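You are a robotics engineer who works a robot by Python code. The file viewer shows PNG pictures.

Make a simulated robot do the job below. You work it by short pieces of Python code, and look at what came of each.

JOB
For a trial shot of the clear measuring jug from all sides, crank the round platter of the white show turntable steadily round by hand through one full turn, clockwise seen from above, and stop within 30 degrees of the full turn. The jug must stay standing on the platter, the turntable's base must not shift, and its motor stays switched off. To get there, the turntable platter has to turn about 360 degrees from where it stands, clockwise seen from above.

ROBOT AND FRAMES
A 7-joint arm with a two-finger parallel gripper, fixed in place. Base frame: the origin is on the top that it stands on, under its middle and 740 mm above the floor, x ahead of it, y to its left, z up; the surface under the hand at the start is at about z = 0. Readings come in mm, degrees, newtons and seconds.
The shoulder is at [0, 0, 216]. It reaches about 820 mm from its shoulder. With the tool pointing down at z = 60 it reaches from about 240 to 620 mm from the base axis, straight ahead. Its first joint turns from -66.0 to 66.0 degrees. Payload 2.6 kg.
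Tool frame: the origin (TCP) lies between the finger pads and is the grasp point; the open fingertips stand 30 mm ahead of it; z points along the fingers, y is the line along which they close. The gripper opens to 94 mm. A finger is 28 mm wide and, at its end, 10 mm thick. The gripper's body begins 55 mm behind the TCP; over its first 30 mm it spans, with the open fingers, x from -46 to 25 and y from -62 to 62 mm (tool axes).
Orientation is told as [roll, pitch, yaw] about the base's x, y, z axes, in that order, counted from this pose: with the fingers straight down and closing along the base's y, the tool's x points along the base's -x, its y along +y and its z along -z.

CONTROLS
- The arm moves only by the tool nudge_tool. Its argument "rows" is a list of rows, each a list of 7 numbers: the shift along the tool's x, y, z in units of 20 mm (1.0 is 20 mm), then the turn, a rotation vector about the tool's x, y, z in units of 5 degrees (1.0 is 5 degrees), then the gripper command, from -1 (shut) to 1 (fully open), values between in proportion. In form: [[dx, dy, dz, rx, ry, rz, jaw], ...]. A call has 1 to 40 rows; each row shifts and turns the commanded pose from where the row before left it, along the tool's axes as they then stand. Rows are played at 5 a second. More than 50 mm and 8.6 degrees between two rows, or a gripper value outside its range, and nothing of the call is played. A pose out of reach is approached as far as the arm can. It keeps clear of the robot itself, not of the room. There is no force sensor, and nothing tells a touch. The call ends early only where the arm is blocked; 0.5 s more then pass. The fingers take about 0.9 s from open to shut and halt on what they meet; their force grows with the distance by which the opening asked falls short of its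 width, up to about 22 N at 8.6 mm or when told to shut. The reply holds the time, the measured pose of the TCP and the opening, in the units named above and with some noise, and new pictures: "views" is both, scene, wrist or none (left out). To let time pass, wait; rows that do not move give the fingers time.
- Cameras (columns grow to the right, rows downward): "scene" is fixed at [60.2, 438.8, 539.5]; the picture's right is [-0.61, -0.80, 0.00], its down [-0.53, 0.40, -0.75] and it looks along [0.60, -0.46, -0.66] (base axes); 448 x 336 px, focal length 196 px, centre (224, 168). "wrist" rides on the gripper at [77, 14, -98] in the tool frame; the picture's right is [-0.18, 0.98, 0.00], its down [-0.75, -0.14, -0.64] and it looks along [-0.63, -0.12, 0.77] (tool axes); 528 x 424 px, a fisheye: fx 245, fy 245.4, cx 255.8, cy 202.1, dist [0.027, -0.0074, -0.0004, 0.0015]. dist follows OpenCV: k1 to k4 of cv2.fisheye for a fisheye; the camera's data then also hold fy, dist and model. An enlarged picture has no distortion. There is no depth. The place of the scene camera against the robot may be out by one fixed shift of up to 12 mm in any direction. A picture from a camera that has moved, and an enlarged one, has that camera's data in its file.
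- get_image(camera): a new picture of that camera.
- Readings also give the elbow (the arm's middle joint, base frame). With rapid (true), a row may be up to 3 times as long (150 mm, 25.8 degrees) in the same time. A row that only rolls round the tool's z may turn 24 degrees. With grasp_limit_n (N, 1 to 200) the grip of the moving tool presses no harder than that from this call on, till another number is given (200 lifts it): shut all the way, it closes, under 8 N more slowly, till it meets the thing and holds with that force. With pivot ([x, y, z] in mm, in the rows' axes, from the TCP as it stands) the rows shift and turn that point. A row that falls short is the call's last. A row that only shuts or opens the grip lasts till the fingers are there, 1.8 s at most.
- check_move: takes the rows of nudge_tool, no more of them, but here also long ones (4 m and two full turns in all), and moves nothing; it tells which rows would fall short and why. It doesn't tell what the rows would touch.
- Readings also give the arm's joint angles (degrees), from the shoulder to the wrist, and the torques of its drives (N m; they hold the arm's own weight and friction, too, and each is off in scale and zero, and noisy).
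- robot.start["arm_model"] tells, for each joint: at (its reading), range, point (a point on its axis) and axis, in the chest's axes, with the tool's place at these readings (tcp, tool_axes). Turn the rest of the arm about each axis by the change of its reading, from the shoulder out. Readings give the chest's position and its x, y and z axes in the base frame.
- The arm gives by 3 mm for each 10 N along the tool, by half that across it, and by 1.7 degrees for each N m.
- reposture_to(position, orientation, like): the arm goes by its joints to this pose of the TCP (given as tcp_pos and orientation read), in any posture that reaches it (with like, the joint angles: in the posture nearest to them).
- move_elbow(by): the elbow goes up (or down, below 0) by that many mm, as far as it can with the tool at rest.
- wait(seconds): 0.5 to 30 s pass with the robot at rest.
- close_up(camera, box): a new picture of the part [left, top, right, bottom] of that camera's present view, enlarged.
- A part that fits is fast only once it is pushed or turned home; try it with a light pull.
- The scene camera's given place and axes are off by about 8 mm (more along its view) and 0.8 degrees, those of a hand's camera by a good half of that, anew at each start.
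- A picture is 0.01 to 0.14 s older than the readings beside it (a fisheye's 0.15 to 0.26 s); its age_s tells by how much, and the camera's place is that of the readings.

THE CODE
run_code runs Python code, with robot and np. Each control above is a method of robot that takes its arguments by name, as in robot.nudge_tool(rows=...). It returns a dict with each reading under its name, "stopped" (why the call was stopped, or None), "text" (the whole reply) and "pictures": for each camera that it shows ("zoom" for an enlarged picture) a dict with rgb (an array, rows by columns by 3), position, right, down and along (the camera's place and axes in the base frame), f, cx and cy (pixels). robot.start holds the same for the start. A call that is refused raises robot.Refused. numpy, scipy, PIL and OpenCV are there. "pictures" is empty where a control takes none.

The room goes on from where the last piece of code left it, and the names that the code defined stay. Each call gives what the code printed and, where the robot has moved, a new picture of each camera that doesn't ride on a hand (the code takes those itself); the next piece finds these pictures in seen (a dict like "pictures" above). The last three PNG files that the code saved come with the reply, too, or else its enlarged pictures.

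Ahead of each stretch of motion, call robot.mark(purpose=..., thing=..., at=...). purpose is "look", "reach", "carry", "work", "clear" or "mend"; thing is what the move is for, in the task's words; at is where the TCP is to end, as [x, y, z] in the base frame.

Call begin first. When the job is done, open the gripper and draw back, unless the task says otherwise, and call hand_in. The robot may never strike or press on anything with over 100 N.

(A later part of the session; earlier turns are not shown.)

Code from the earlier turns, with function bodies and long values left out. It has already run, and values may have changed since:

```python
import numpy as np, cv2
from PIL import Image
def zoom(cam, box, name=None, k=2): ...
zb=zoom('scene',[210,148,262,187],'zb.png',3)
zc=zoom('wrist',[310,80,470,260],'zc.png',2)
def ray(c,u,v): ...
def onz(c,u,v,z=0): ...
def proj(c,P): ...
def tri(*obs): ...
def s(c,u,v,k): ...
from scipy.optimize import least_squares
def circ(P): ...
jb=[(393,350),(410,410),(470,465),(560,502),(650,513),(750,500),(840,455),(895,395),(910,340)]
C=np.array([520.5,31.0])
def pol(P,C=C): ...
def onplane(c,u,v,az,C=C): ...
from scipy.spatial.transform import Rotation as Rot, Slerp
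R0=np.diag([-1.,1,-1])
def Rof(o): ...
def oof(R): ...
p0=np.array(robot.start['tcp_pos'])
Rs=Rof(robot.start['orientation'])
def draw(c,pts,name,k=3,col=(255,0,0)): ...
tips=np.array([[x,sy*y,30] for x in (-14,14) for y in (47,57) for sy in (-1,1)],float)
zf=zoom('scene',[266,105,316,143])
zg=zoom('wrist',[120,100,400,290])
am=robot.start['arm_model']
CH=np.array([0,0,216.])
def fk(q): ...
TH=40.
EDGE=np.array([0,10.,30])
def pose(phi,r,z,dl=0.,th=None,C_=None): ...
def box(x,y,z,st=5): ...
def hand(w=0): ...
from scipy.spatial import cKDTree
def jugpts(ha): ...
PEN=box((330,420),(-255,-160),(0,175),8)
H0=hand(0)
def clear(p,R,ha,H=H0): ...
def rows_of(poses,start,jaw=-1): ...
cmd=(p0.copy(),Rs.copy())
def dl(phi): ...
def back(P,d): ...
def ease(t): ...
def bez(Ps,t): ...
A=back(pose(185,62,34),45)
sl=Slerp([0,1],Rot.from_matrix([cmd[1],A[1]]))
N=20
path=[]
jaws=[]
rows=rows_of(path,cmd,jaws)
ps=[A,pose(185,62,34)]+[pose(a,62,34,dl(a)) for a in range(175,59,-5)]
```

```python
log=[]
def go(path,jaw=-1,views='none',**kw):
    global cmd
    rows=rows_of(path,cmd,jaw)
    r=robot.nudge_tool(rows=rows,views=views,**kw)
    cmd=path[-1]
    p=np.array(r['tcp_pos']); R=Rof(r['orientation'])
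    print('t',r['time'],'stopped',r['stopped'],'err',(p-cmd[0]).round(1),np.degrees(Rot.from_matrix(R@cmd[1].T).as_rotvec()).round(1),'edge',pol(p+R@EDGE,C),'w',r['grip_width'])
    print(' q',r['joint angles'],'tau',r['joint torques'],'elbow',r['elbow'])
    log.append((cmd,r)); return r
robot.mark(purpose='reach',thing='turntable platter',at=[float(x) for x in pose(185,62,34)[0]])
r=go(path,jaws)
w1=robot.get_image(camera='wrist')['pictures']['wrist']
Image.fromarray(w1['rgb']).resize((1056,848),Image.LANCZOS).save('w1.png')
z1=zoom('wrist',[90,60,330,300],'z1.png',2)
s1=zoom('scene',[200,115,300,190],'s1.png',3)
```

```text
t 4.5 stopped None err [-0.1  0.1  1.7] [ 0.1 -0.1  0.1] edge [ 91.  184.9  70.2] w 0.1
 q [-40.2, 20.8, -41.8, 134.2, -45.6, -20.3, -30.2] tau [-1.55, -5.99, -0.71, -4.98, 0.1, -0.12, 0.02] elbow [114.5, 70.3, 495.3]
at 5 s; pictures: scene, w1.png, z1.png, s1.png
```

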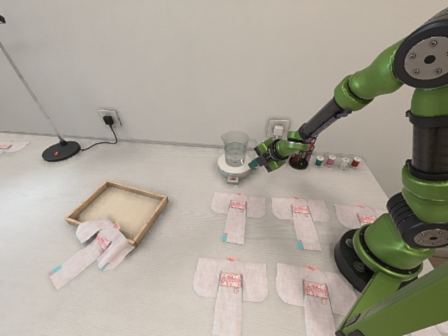

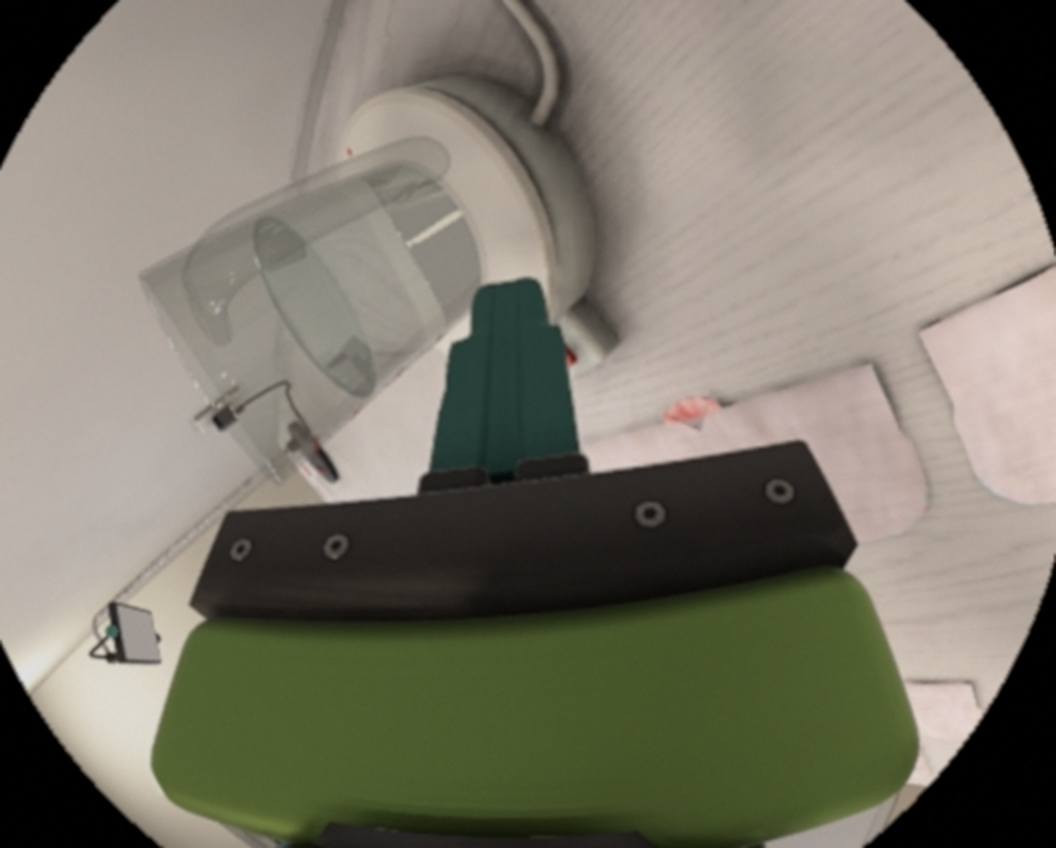

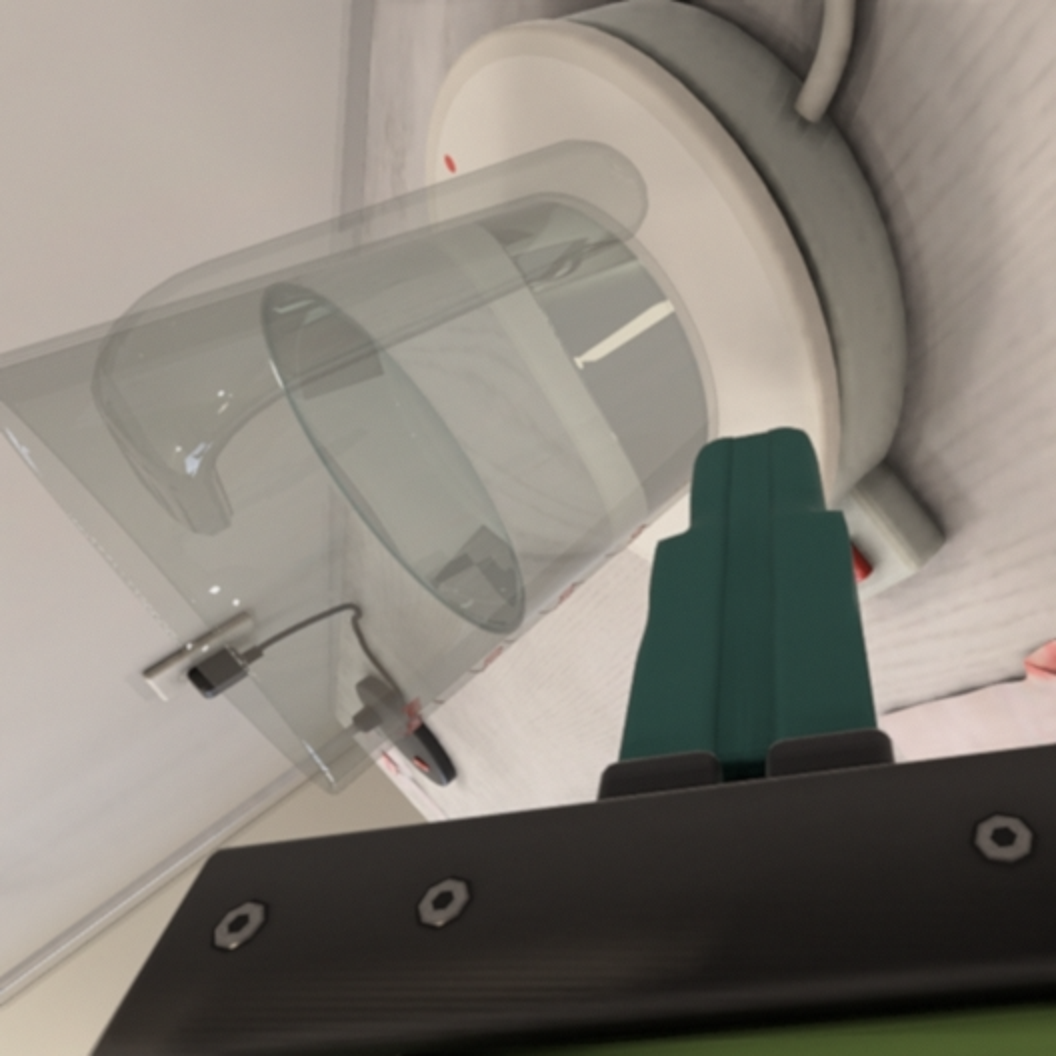

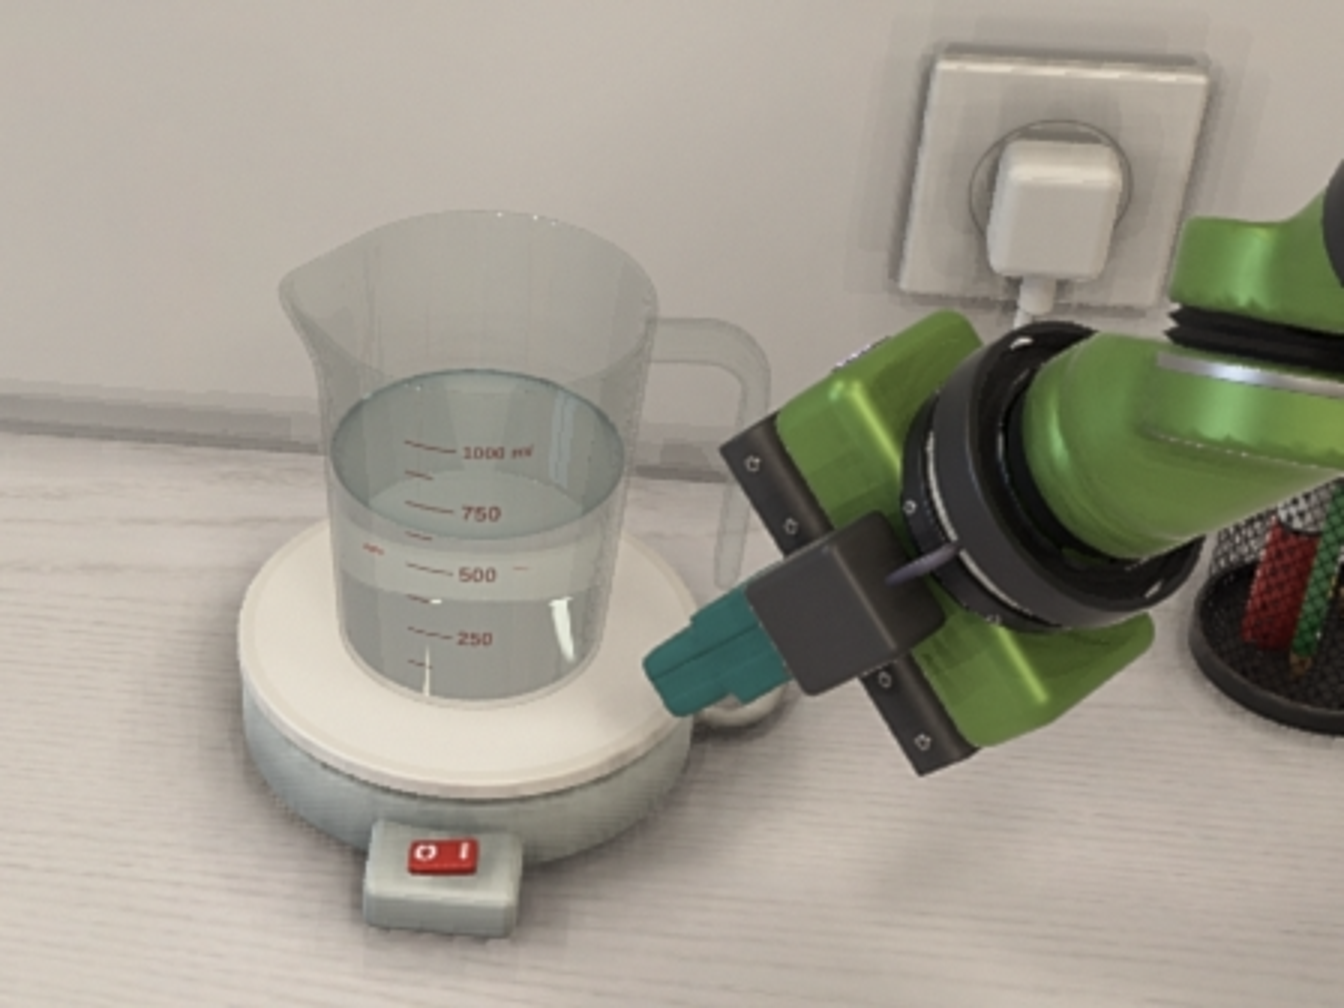

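```python
z2=zoom('wrist',[165,30,315,180],'z2.png',2)
s2=zoom('scene',[214,150,266,189],'s2.png',3)
for z in (z1,z2,s2): print({k:v for k,v in z.items() if k!='rgb'})
for i in range(3):
    r=robot.get_image(camera='wrist'); print({k:v for k,v in r.items() if k not in('pictures',)}, r['pictures']['wrist']['position'])
```

```text
{'position': array([352. , -62.5, 165.7]), 'right': array([-0.7643,  0.1171, -0.6342]), 'down': array([-0.3716,  0.7237,  0.5815]), 'along': array([ 0.527 ,  0.6802, -0.5096]), 'f': 413.4, 'cx': 379.8, 'cy': 322.3, 'age_s': 0.208}
{'position': array([352. , -62.5, 165.7]), 'right': array([-0.7643,  0.1171, -0.6342]), 'down': array([-0.3716,  0.7237,  0.5815]), 'along': array([ 0.527 ,  0.6802, -0.5096]), 'f': 670.0, 'cx': 321.2, 'cy': 588.5, 'age_s': 0.208}
{'position': array([ 60.3, 438.8, 539.5]), 'right': array([-0.6066, -0.795 ,  0.    ]), 'down': array([-0.5253,  0.4008, -0.7507]), 'along': array([ 0.5968, -0.4553, -0.6607]), 'f': 1685.7, 'cx': 86.2, 'cy': 155.1, 'age_s': 0.026}
{'stopped': None, 'text': 'taken', 'taken': ''} [352.  -62.5 165.7]
{'stopped': None, 'text': 'taken', 'taken': ''} [352.  -62.5 165.7]
{'stopped': None, 'text': 'taken', 'taken': ''} [352.  -62.5 165.7]
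at 5 s; pictures: z2.png, s2.png
```

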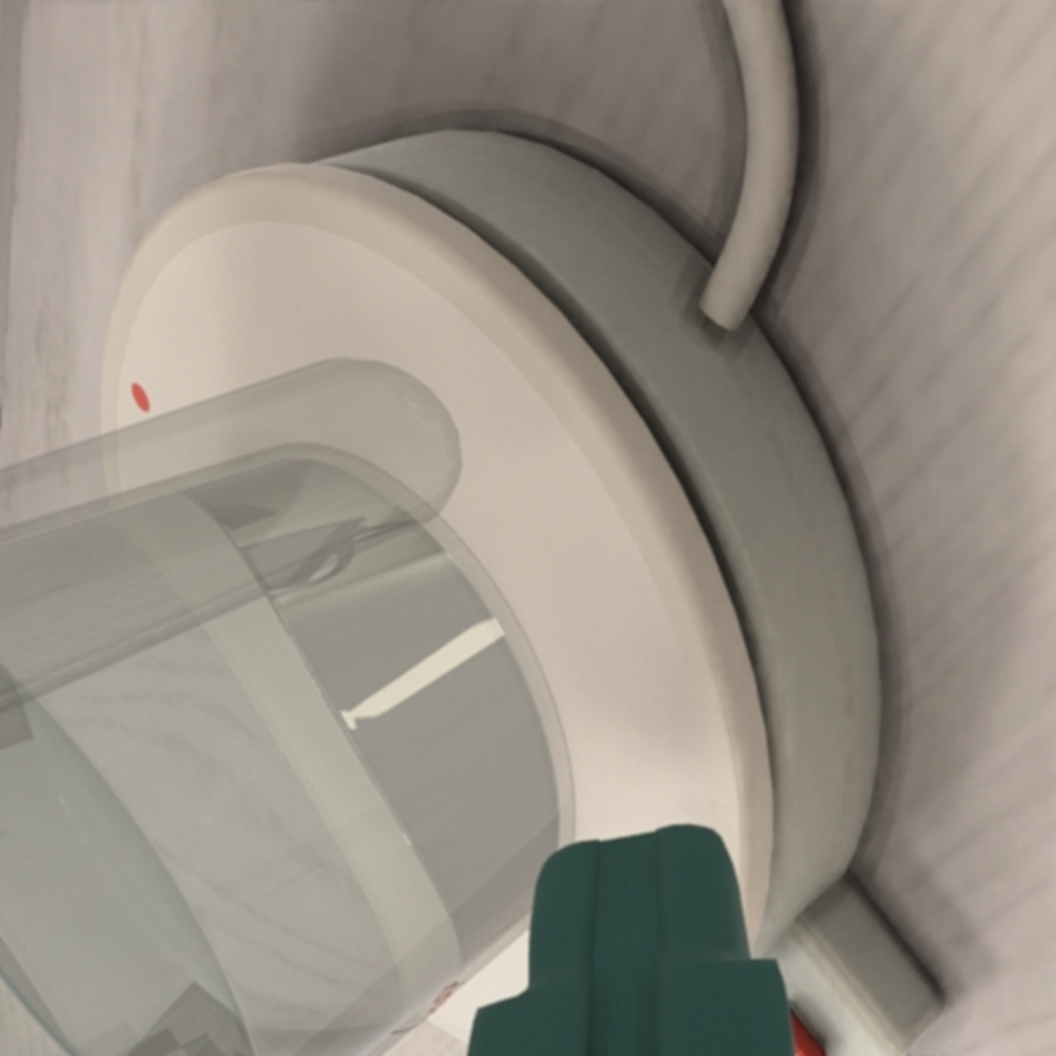

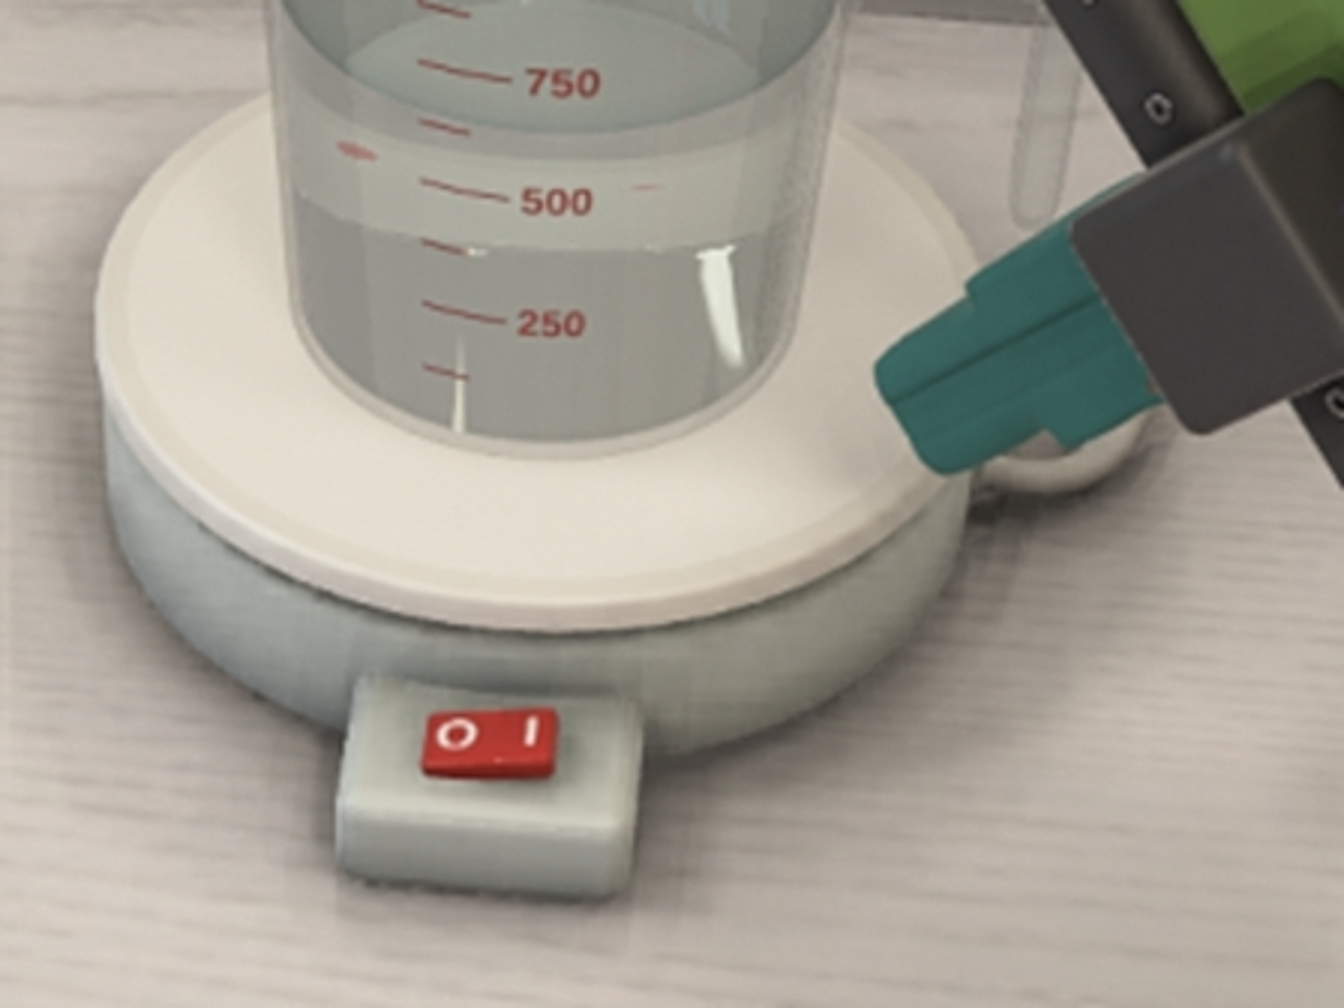

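```python
from scipy.ndimage import gaussian_filter, map_coordinates
def px(l,k): return (np.array(l,float)+.5)/k-.5
E=[] # (pic, kind, circle, pts)
E+= [(z2,'w','in',px([(128,340),(160,275),(210,235),(270,222),(340,238),(420,285),(500,360),(580,460),(640,560),(690,670)],2)),
 (s2,'s','in',px([(128,310),(145,240),(200,165),(155,400),(250,495),(400,560),(560,578),(700,555),(820,505),(930,230),(890,175)],3)),
 (z2,'w','low',px([(340,168),(420,198),(500,255),(580,335),(650,430),(710,545),(750,655),(772,780),(770,880)],2)),
 (s2,'s','low',px([(200,520),(300,583),(420,620),(550,632),(680,618),(800,577),(900,515)],3)),
 (zc,'w','low',px([(200,425),(260,383),(330,357),(400,346)],2)),
 (z2,'w','top',px([(103,380),(115,305),(150,235)],2)),
 (s2,'s','top',px([(265,97),(190,145),(130,210),(100,285),(850,122),(920,185),(965,245)],3)),
 (zc,'w','top',px([(545,420),(564,480),(556,545),(84,660),(110,708),(148,735)],2)),
 (z2,'w','base',px([(500,133),(580,163),(660,220),(780,360),(830,460),(865,570),(880,680),(872,800)],2)),
 (s2,'s','base',px([(135,575),(200,650),(290,710),(700,752),(800,712),(900,640)],3)),
 (zc,'w','base',px([(160,392),(220,348),(290,320),(350,316)],2))]
def adj(c,kind,x):
    d=dict(c); M=np.c_[c['right'],c['down'],c['along']]
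    e=x[0:6] if kind=='w' else x[6:12]
    M2=M@Rot.from_rotvec(np.radians(e[3:])).as_matrix()
    d['position']=np.array(c['position'])+M@e[:3]; d['right'],d['down'],d['along']=M2.T
    return d
pA=np.array(log[0][1]['tcp_pos']); RA=Rof(log[0][1]['orientation'])
# known points (base frame) seen in pictures
K=[(zg,'w',p0+Rs@[-14,-47,30],px((302,519),2)),(zg,'w',p0+Rs@[14,-47,30],px((251,405),2)),(zg,'w',p0+Rs@[14,47,30],px((770,313),2)),(zg,'w',p0+Rs@[-14,47,30],px((768,447),2)),
   (zf,'s',p0+Rs@[-14,-47,30],px((679,627),3)),(zf,'s',p0+Rs@[14,-47,30],px((835,706),3)),(zf,'s',p0+Rs@[14,47,30],px((386,934),3)),
   (z2,'w',pA+RA@[14,0,30],px((630,835),2)),(s2,'s',pA+RA@[-14,0,30],px((890,405),3))]
# shared points
S=[[(zb,'s',px((560,785),3)),(zc,'w',px((547,351),2))],[(zb,'s',px((635,781),3)),(zc,'w',px((530,331),2))]]
def circs(x):
    cx,cy,zp,r1,r2,h,r3,zb_=x[12:20]
    return {'in':(r1,zp),'top':(r2,zp-.3),'low':(r2,zp-h),'base':(r3,zb_)}
aa=np.radians(np.arange(0,360.1,.5))
def cpts(x,name):
    r,z=circs(x)[name]; return np.c_[x[12]+r*np.cos(aa),x[13]+r*np.sin(aa),np.full(len(aa),z)]
def cres(c,P,pts):
    U=proj(c,P); out=[]
    for p in pts:
        i=min(np.argmin(((U-p)**2).sum(1)),len(U)-2); t=U[i+1]-U[i]; t/=np.linalg.norm(t); out.append(t[0]*(p-U[i])[1]-t[1]*(p-U[i])[0])
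    return np.array(out)
def res(x):
    o=[x[0:3]/2.5,x[3:6]/.35,x[6:9]/6,x[9:12]/.6,[(x[19]-1)/1.5]]
    for c,k,n,pts in E: o.append(cres(adj(c,k,x),cpts(x,n),pts)/1.2)
    for c,k,P,uv in K: o.append((proj(adj(c,k,x),P)[0]-uv)/2)
    for sset in S:
        P,_=tri(*[(adj(c,k,x),*uv) for c,k,uv in sset])
        for c,k,uv in sset: o.append((proj(adj(c,k,x),P)[0]-uv)/1.)
    return np.concatenate(o)
x0=np.r_[np.zeros(12),520.5,31,34,65,69.5,5,68,1]
f=least_squares(res,x0,loss='soft_l1'); X=f.x
cov=np.linalg.inv(f.jac.T@f.jac)
print(X.round(2)); print(np.sqrt(np.diag(cov)).round(2)); print(res(X).round(1))
draw(adj(z2,'w',X),[cpts(X,n)[::6] for n in circs(X)],'f1.png',2)
draw(adj(s2,'s',X),[cpts(X,n)[::6] for n in circs(X)],'f2.png',3)
print('dot',pol(onz(adj(z2,'w',X),*px((140,397),2),X[14]),X[12:14]))
```

```text
[ 8.1000e-01  5.0000e-01  1.0100e+00 -6.8000e-01 -1.1000e-01  1.7000e-01
  9.8700e+00  1.3000e+00 -8.6800e+00  4.3000e-01 -7.4000e-01  4.7000e-01
  5.2432e+02  2.9120e+01  3.7590e+01  6.5480e+01  6.9880e+01  7.4100e+00
  6.9440e+01  2.0200e+00]
[0.65 1.02 0.79 0.3  0.21 0.22 4.78 3.49 4.   0.26 0.37 0.16 1.01 0.79
 0.9  0.39 0.4  0.42 0.57 1.18]
[ 0.3  0.2  0.4 -1.9 -0.3  0.5  1.6  0.2 -1.4  0.7 -1.2  0.8  0.7  0.2
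  0.1  0.2  1.1  0.6 -0.5 -1.8 -1.5 -0.6  1.7 -0.1 -0.7 -0.6 -0.2  0.
  0.8  0.8 -0.6 -1.4  0.2  0.9  2.   1.2 -0.1 -0.2  0.  -0.2  0.2  0.
  0.4 -0.7  0.2  0.3  0.1 -0.3 -1.1 -0.6 -3.6 -1.  -0.   1.7 -0.8 -0.7
 -0.6 -0.  -0.1  0.2  0.6  0.4 -0.8  0.2  0.2 -0.6 -0.1  0.3  0.5 -0.2
  0.3 -0.6 -1.3  0.1 -0.2 -0.3 -0.4  0.4  0.4 -0.2  0.2  1.7  0.8  0.6
 -2.1  0.1  1.5  0.6  0.7 -0.3  0.1 -1.3  0.2 -1.3 -0.4 -0.4 -0.6 -0.1
  0.5 -0.2  0.5 -0.1 -1.4  4.5  0.3  1.8  0.2  0.3  0.1  0.2  0.   0.2
  0.   0. ]
dot [ 61.1 315.3  37.6]
at 5 s; pictures: f1.png, f2.png
```

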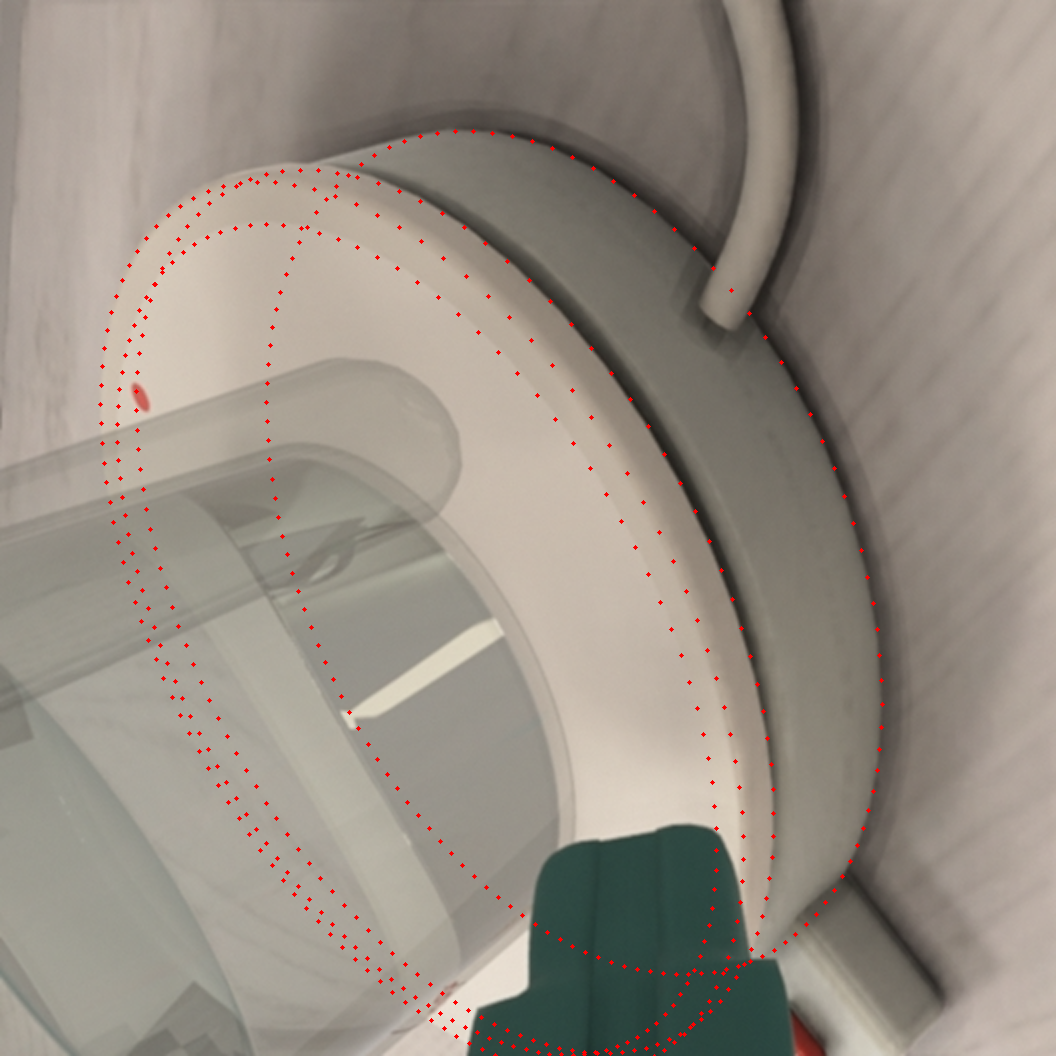

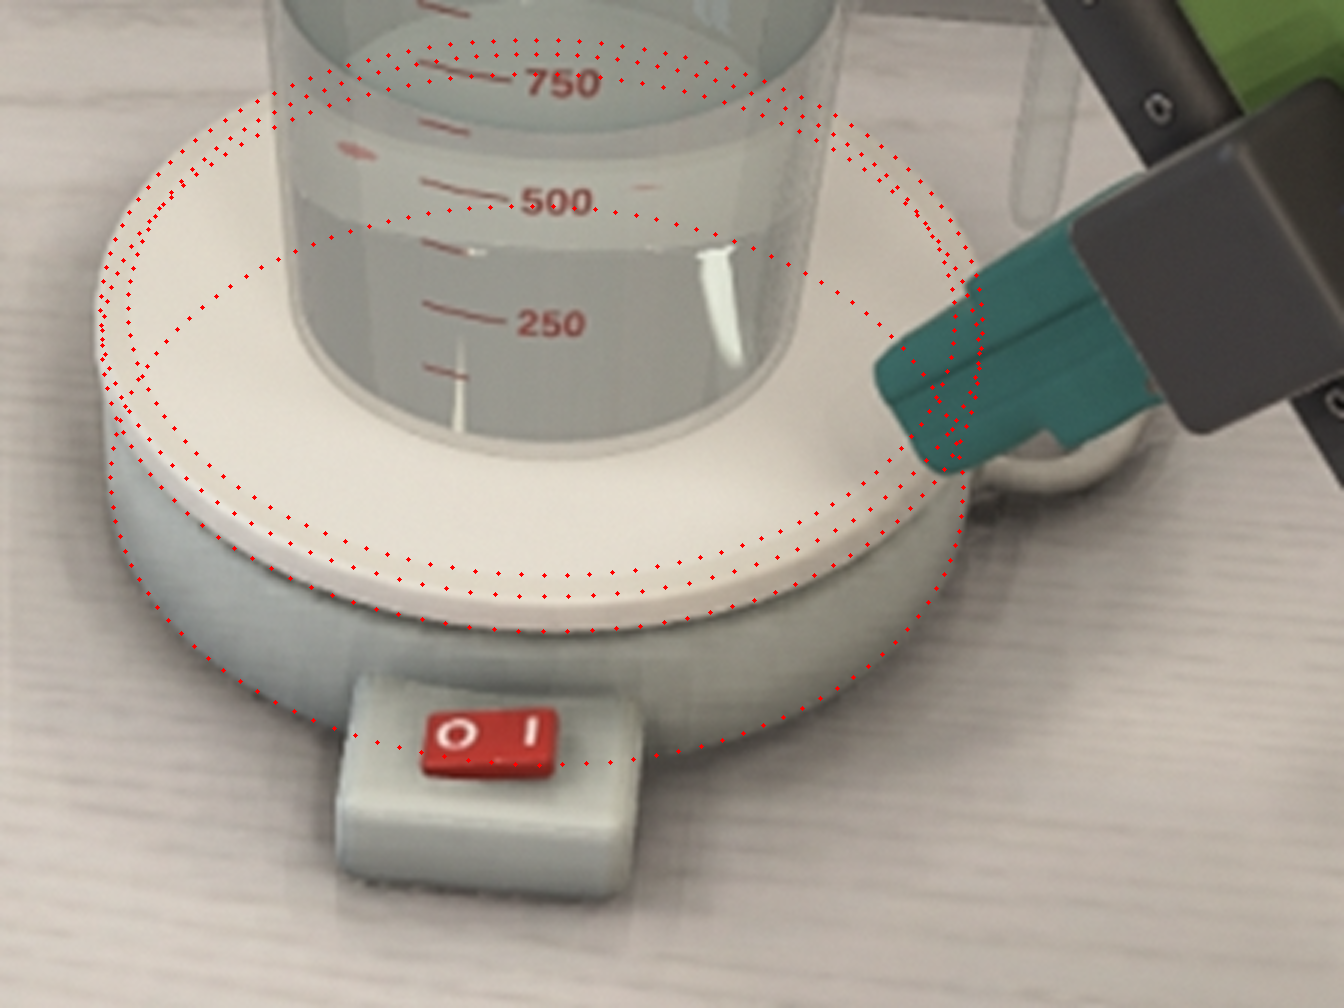

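```python
np.set_printoptions(suppress=True,linewidth=150)
C=X[12:14].copy(); ZP=X[14]; DOT0=315.3
c=adj(z2,'w',X)
for uv in [(530,980),(533,900),(542,865),(560,847),(600,839),(655,831),(690,824),(712,830),(728,850),(738,890),(748,955)]:
    o,d=ray(c,*px(uv,2)); o=RA.T@(o-pA); d=RA.T@d; P=o+d*(14-o[0])/d[0]
    print(uv,P.round(1),'height over nominal edge',round(-((P[1]-10)*np.sin(np.radians(40))+(P[2]-30)*np.cos(np.radians(40))),1))
print('jug bottom',circ([onz(adj(zb,'s',X),*px(uv,3),ZP) for uv in jb]), circ([onz(c,*px(uv,2),ZP) for uv in [(380,468),(450,530),(520,630),(560,730),(576,820)]]))
def jac(q):
    p,R,pts,axs=fk(q); return np.vstack([np.cross(axs,p-pts).T,axs.T])
def ik(q,P):
    q=np.array(q,float)
    for _ in range(30):
        p,R,_,_=fk(q); e=np.r_[(P[0]-p)/200,Rot.from_matrix(P[1]@R.T).as_rotvec()]
        J=jac(q); J[:3]/=200
        q+=np.degrees(J.T@np.linalg.solve(J@J.T+1e-4*np.eye(6),e))
    return q
q=log[-1][1]['joint angles']; print(fk(q)[0],pA)
for a in range(185,69,-10):
    q=ik(q,pose(a,62,ZP,dl(a))); print(a,q.round(0))
for a in range(85,206,10):
    q=ik(q,pose(a,62,ZP,dl(a))); print(a,q.round(0))
```

```text
(530, 980) [14.  -8.6  8. ] height over nominal edge 28.8
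(533, 900) [14.  -9.3 23.2] height over nominal edge 17.6
(542, 865) [14.  -8.8 30.5] height over nominal edge 11.7
(560, 847) [14.  -7.  33.9] height over nominal edge 8.0
(600, 839) [14.  -2.7 34.1] height over nominal edge 5.0
(655, 831) [14.   3.3 33.7] height over nominal edge 1.5
(690, 824) [14.   7.  33.9] height over nominal edge -1.1
(712, 830) [14.   9.3 31.7] height over nominal edge -0.8
(728, 850) [14.  10.7 26.7] height over nominal edge 2.1
(738, 890) [14.  11.3 18.2] height over nominal edge 8.2
(748, 955) [14.  11.5  6.2] height over nominal edge 17.3
jug bottom [525.2  27.6  41.    0.5] [527.8  30.9  42.1   0.1]
[418.51142477  21.63751549  98.13171425] [418.2  22.2  99.6]
185 [-36.  31. -39. 128. -42. -26. -27.]
175 [-45.  33. -42. 127. -32. -18. -28.]
165 [-52.  36. -45. 125. -24.  -9. -26.]
155 [-58.  39. -48. 121. -20.   1. -24.]
145 [-61.  43. -49. 115. -17.  12. -21.]
135 [-62.  47. -49. 108. -15.  23. -19.]
125 [-61.  51. -49. 100. -14.  35. -17.]
115 [-59.  56. -50.  92. -14.  48. -16.]
105 [-56.  60. -50.  82. -14.  60. -16.]
95 [-52.  65. -51.  71. -15.  74. -15.]
85 [-46.  70. -52.  58. -17.  88. -15.]
75 [-39.  76. -53.  42. -20. 105. -17.]
85 [-46.  70. -52.  58. -16.  88. -15.]
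95 [-52.  65. -51.  71. -14.  74. -15.]
105 [-56.  61. -51.  82. -13.  60. -16.]
115 [-59.  56. -51.  92. -12.  48. -17.]
125 [-61.  52. -50. 100. -12.  35. -19.]
135 [-62.  48. -50. 108. -13.  23. -21.]
145 [-61.  43. -49. 115. -14.  12. -23.]
155 [-58.  39. -48. 121. -17.   1. -27.]
165 [-51.  35. -44. 125. -21.  -9. -30.]
175 [-42.  32. -39. 127. -28. -17. -33.]
185 [-31.  29. -33. 128. -39. -23. -34.]
195 [-20.  29. -27. 126. -53. -30. -31.]
205 [-12.  30. -25. 123. -66. -37. -27.]
at 5 s; pictures: none, as the robot has not moved
```

```python
RR=64.
B=pose(185,RR,42)
robot.mark(purpose='reach',thing='turntable platter',at=[float(x) for x in pose(185,RR,37)[0]])
N=7
path=[(bez([cmd[0],B[0]+[-4,0,12],B[0]],ease(i/N)),B[1]) for i in range(1,N+1)]
r=go(path)
rB=r
z3=zoom('wrist',[195,70,315,190],'z3.png',2)
s3=zoom('scene',[214,150,266,189],'s3.png',3)
print({k:v for k,v in z3.items() if k!='rgb'})
```

```text
t 6.3 stopped None err [ 1.2 -0.6  0.1] [ 0.1 -0.1  0.1] edge [ 62.8 185.6  42.1] w 0.1
 q [-35.9, 30.0, -38.4, 128.1, -42.8, -24.8, -27.4] tau [-1.34, -6.96, -1.39, -4.89, 0.33, -0.25, -0.13] elbow [150.4, 88.0, 473.6]
{'position': array([383.6, -61.7, 137.7]), 'right': array([-0.7656,  0.1156, -0.6329]), 'down': array([-0.371 ,  0.7243,  0.5811]), 'along': array([ 0.5256,  0.6796, -0.5117]), 'f': 950.7, 'cx': 267.5, 'cy': 574.9, 'age_s': 0.198}
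at 6 s; pictures: scene, z3.png, s3.png
```

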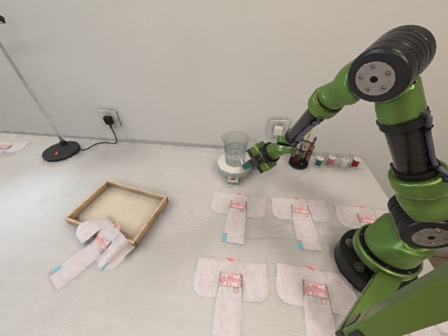

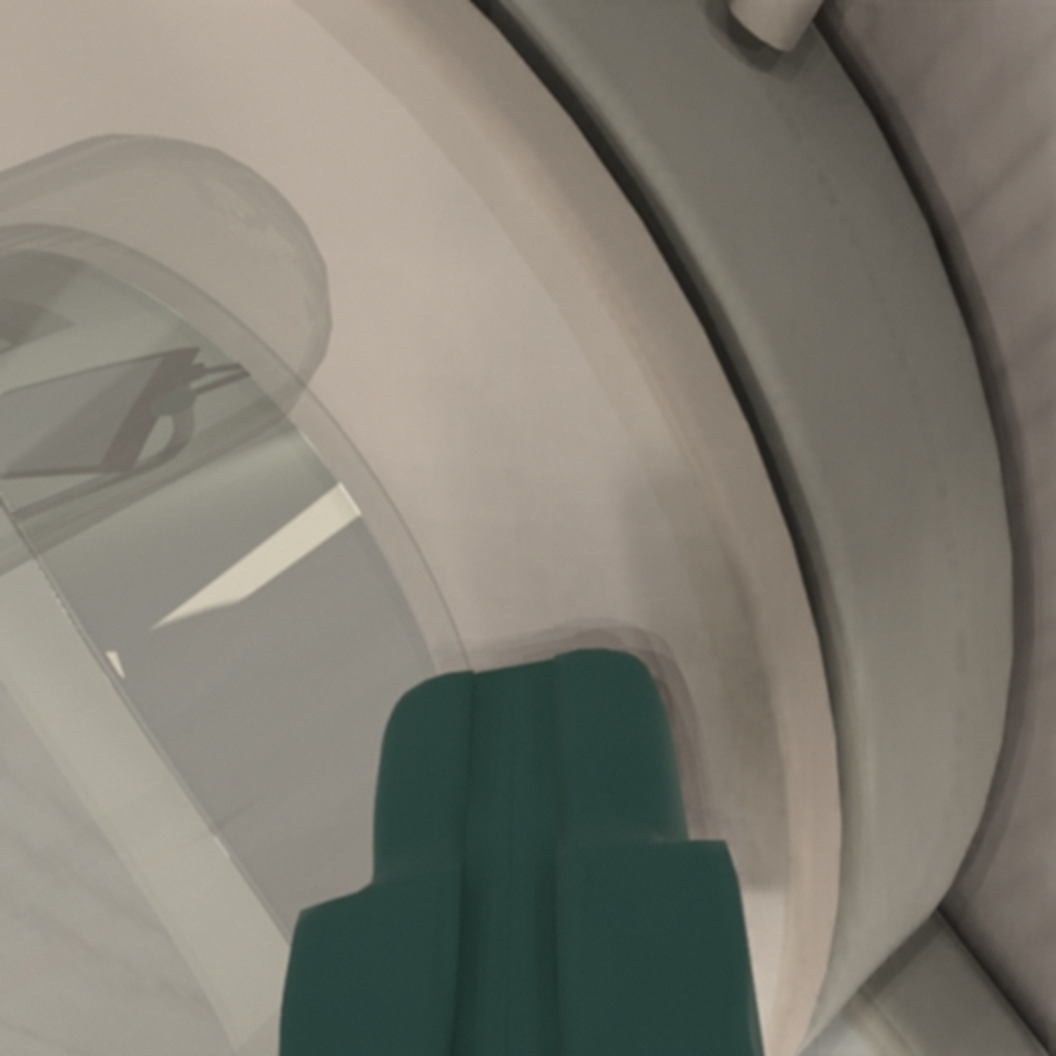

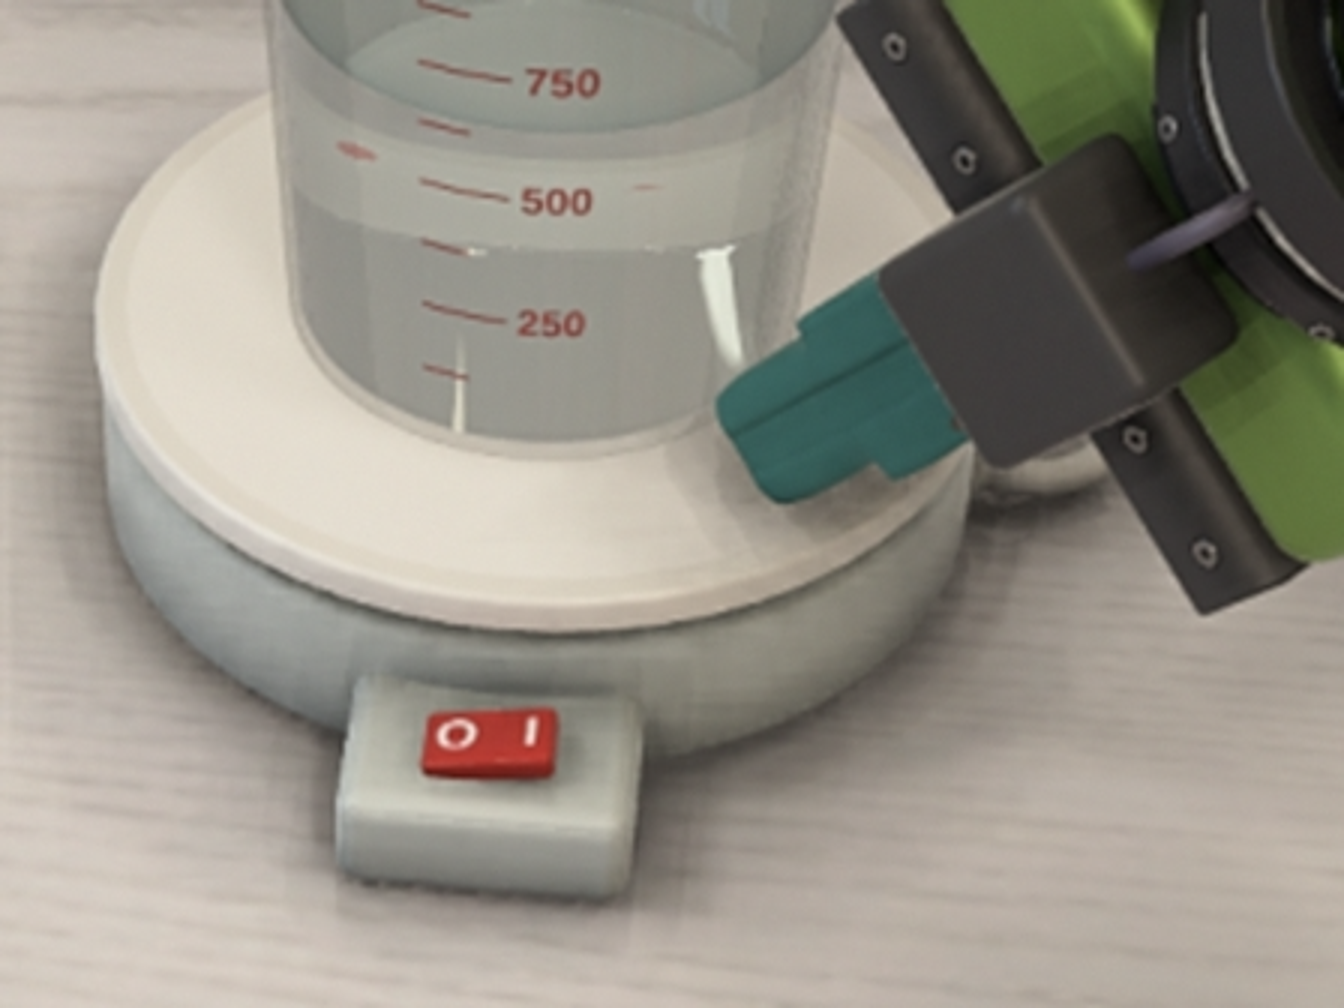

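```python
def Jv(q):
    p,R,pts,axs=fk(q); e=p+R@EDGE
    return np.cross(axs,e-pts).T/1000   # 3x7, m
print(Jv(rB['joint angles']).round(3))
tau0=np.array(rB['joint torques'])
def force(r,t0):
    J=Jv(r['joint angles']); d=np.array(r['joint torques'])-t0
    return np.linalg.lstsq(-J.T,d,rcond=None)[0].round(1), round(float(-(J[2]@d)/(J[2]@J[2])),1)
for z in (39.5,38,36.5):
    r=go([pose(185,RR,z)])
    F=force(r,tau0); p,R,_,_=fk(r['joint angles']); print(z,F,'fk edge',pol(p+R@EDGE,C))
    if F[1]>3: break
z4=zoom('wrist',[195,70,315,190],'z4.png',2)
s4=zoom('scene',[214,150,266,189],'s4.png',3)
```

```text
[[ 0.023 -0.141 -0.071 -0.43   0.059 -0.057 -0.001]
 [-0.461 -0.102  0.47  -0.106 -0.032 -0.177  0.01 ]
 [ 0.    -0.387 -0.126 -0.293  0.043 -0.056 -0.   ]]
t 6.9 stopped None err [-0.1 -0.7  0.6] [ 0.1 -0.1  0.1] edge [ 64.1 185.6  40.1] w 0.1
 q [-36.0, 30.6, -38.5, 128.1, -42.0, -25.4, -27.7] tau [-1.55, -6.84, -1.49, -4.2, 0.36, -0.28, -0.18] elbow [153.4, 87.7, 469.3]
39.5 (array([ 1.9, -0. , -0.6]), 0.9) fk edge [ 63.6 185.1  39.6]
t 7.2 stopped None err [ 0.8 -1.1  1.1] [ 0.1 -0.1  0.1] edge [ 63.2 186.   39.1] w 0.1
 q [-36.1, 30.9, -38.5, 128.1, -41.7, -25.6, -27.8] tau [-1.12, -7.0, -1.68, -4.63, 0.38, -0.26, -0.06] elbow [152.2, 94.8, 472.8]
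38 (array([ 0.8,  0.5, -0.6]), 0.1) fk edge [ 63.8 184.5  38. ]
t 7.7 stopped None err [ 0.9 -1.1  2.2] [ 0.1 -0.1  0.1] edge [ 63.1 186.   38.7] w 0.1
 q [-36.1, 31.0, -38.6, 128.1, -41.3, -25.8, -27.9] tau [-1.23, -6.08, -1.53, -3.68, 0.32, -0.24, -0.07] elbow [153.7, 91.7, 469.7]
36.5 (array([1.7, 0.6, 1.3]), 2.6) fk edge [ 63.4 185.1  38. ]
at 8 s; pictures: scene, z4.png, s4.png
```

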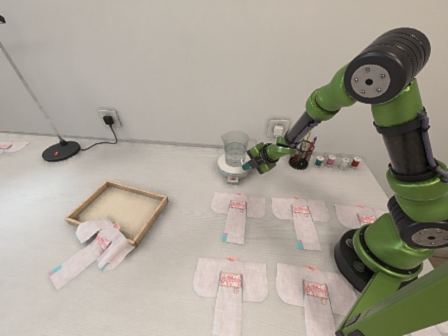

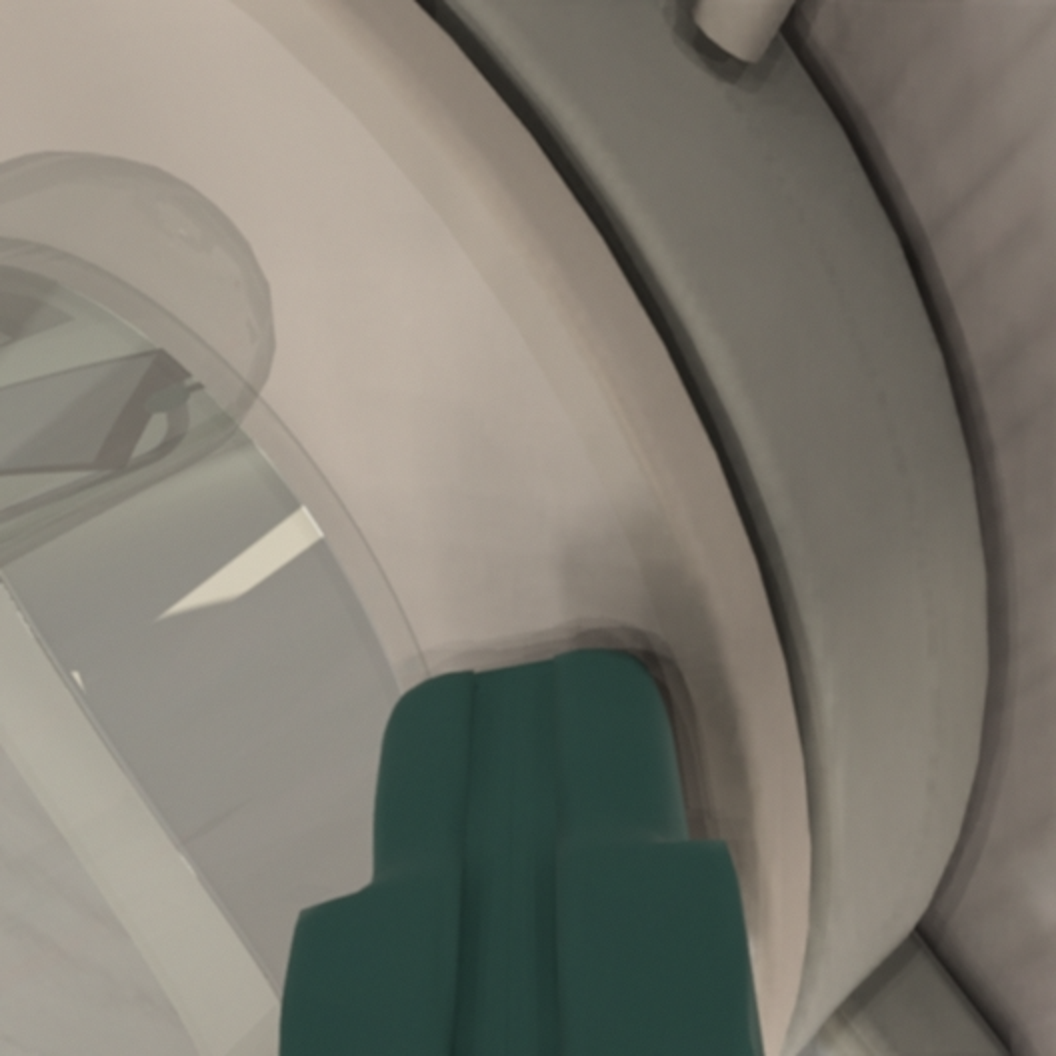

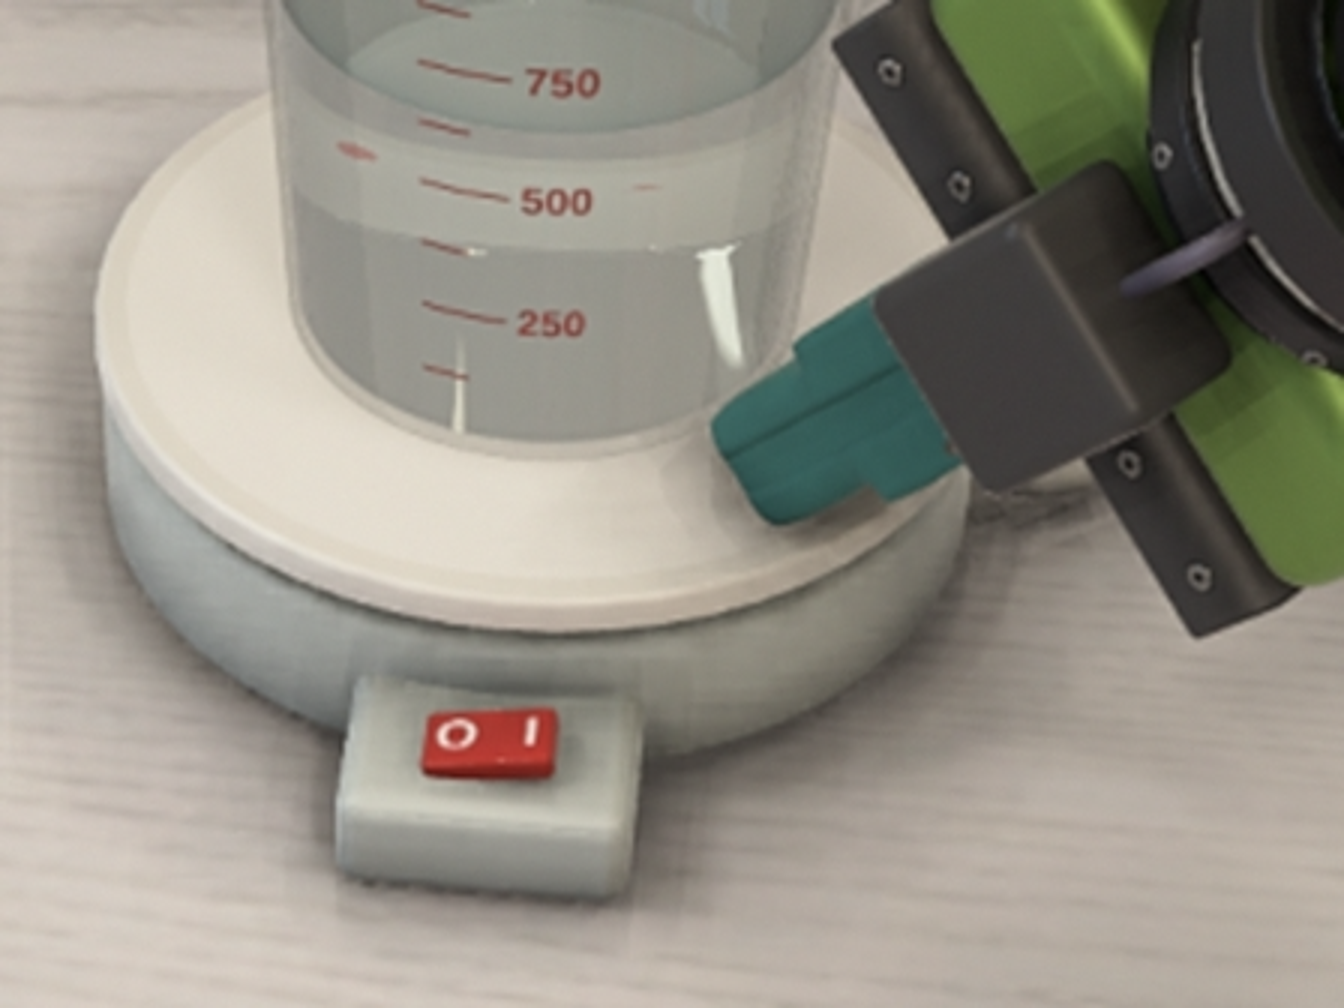

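```python
def rd(n=2):
    for i in range(n):
        r=robot.wait(seconds=0.5); p,R,_,_=fk(r['joint angles'])
        print(r['time'],pol(np.array(r['tcp_pos'])+Rof(r['orientation'])@EDGE,C),'fk',pol(p+R@EDGE,C),r['joint torques'],force(r,tau0))
    return r
tau0=np.mean([l[1]['joint torques'] for l in log[1:4]],0)
r=rd(2)
s5=zoom('scene',[214,150,266,189],'s5.png',3)
```

```text
8.2 [ 63.2 186.   38.6] fk [ 63.4 184.3  37.5] [-1.07, -6.22, -1.18, -3.83, 0.2, -0.08, -0.11] (array([0.5, 0.2, 1.7]), 2.2)
8.7 [ 63.1 186.1  38.7] fk [ 63.3 185.1  37.7] [-1.14, -6.41, -1.06, -3.96, 0.18, -0.06, -0.06] (array([ 0.6, -0. ,  1.4]), 1.8)
at 9 s; pictures: scene, s5.png
```

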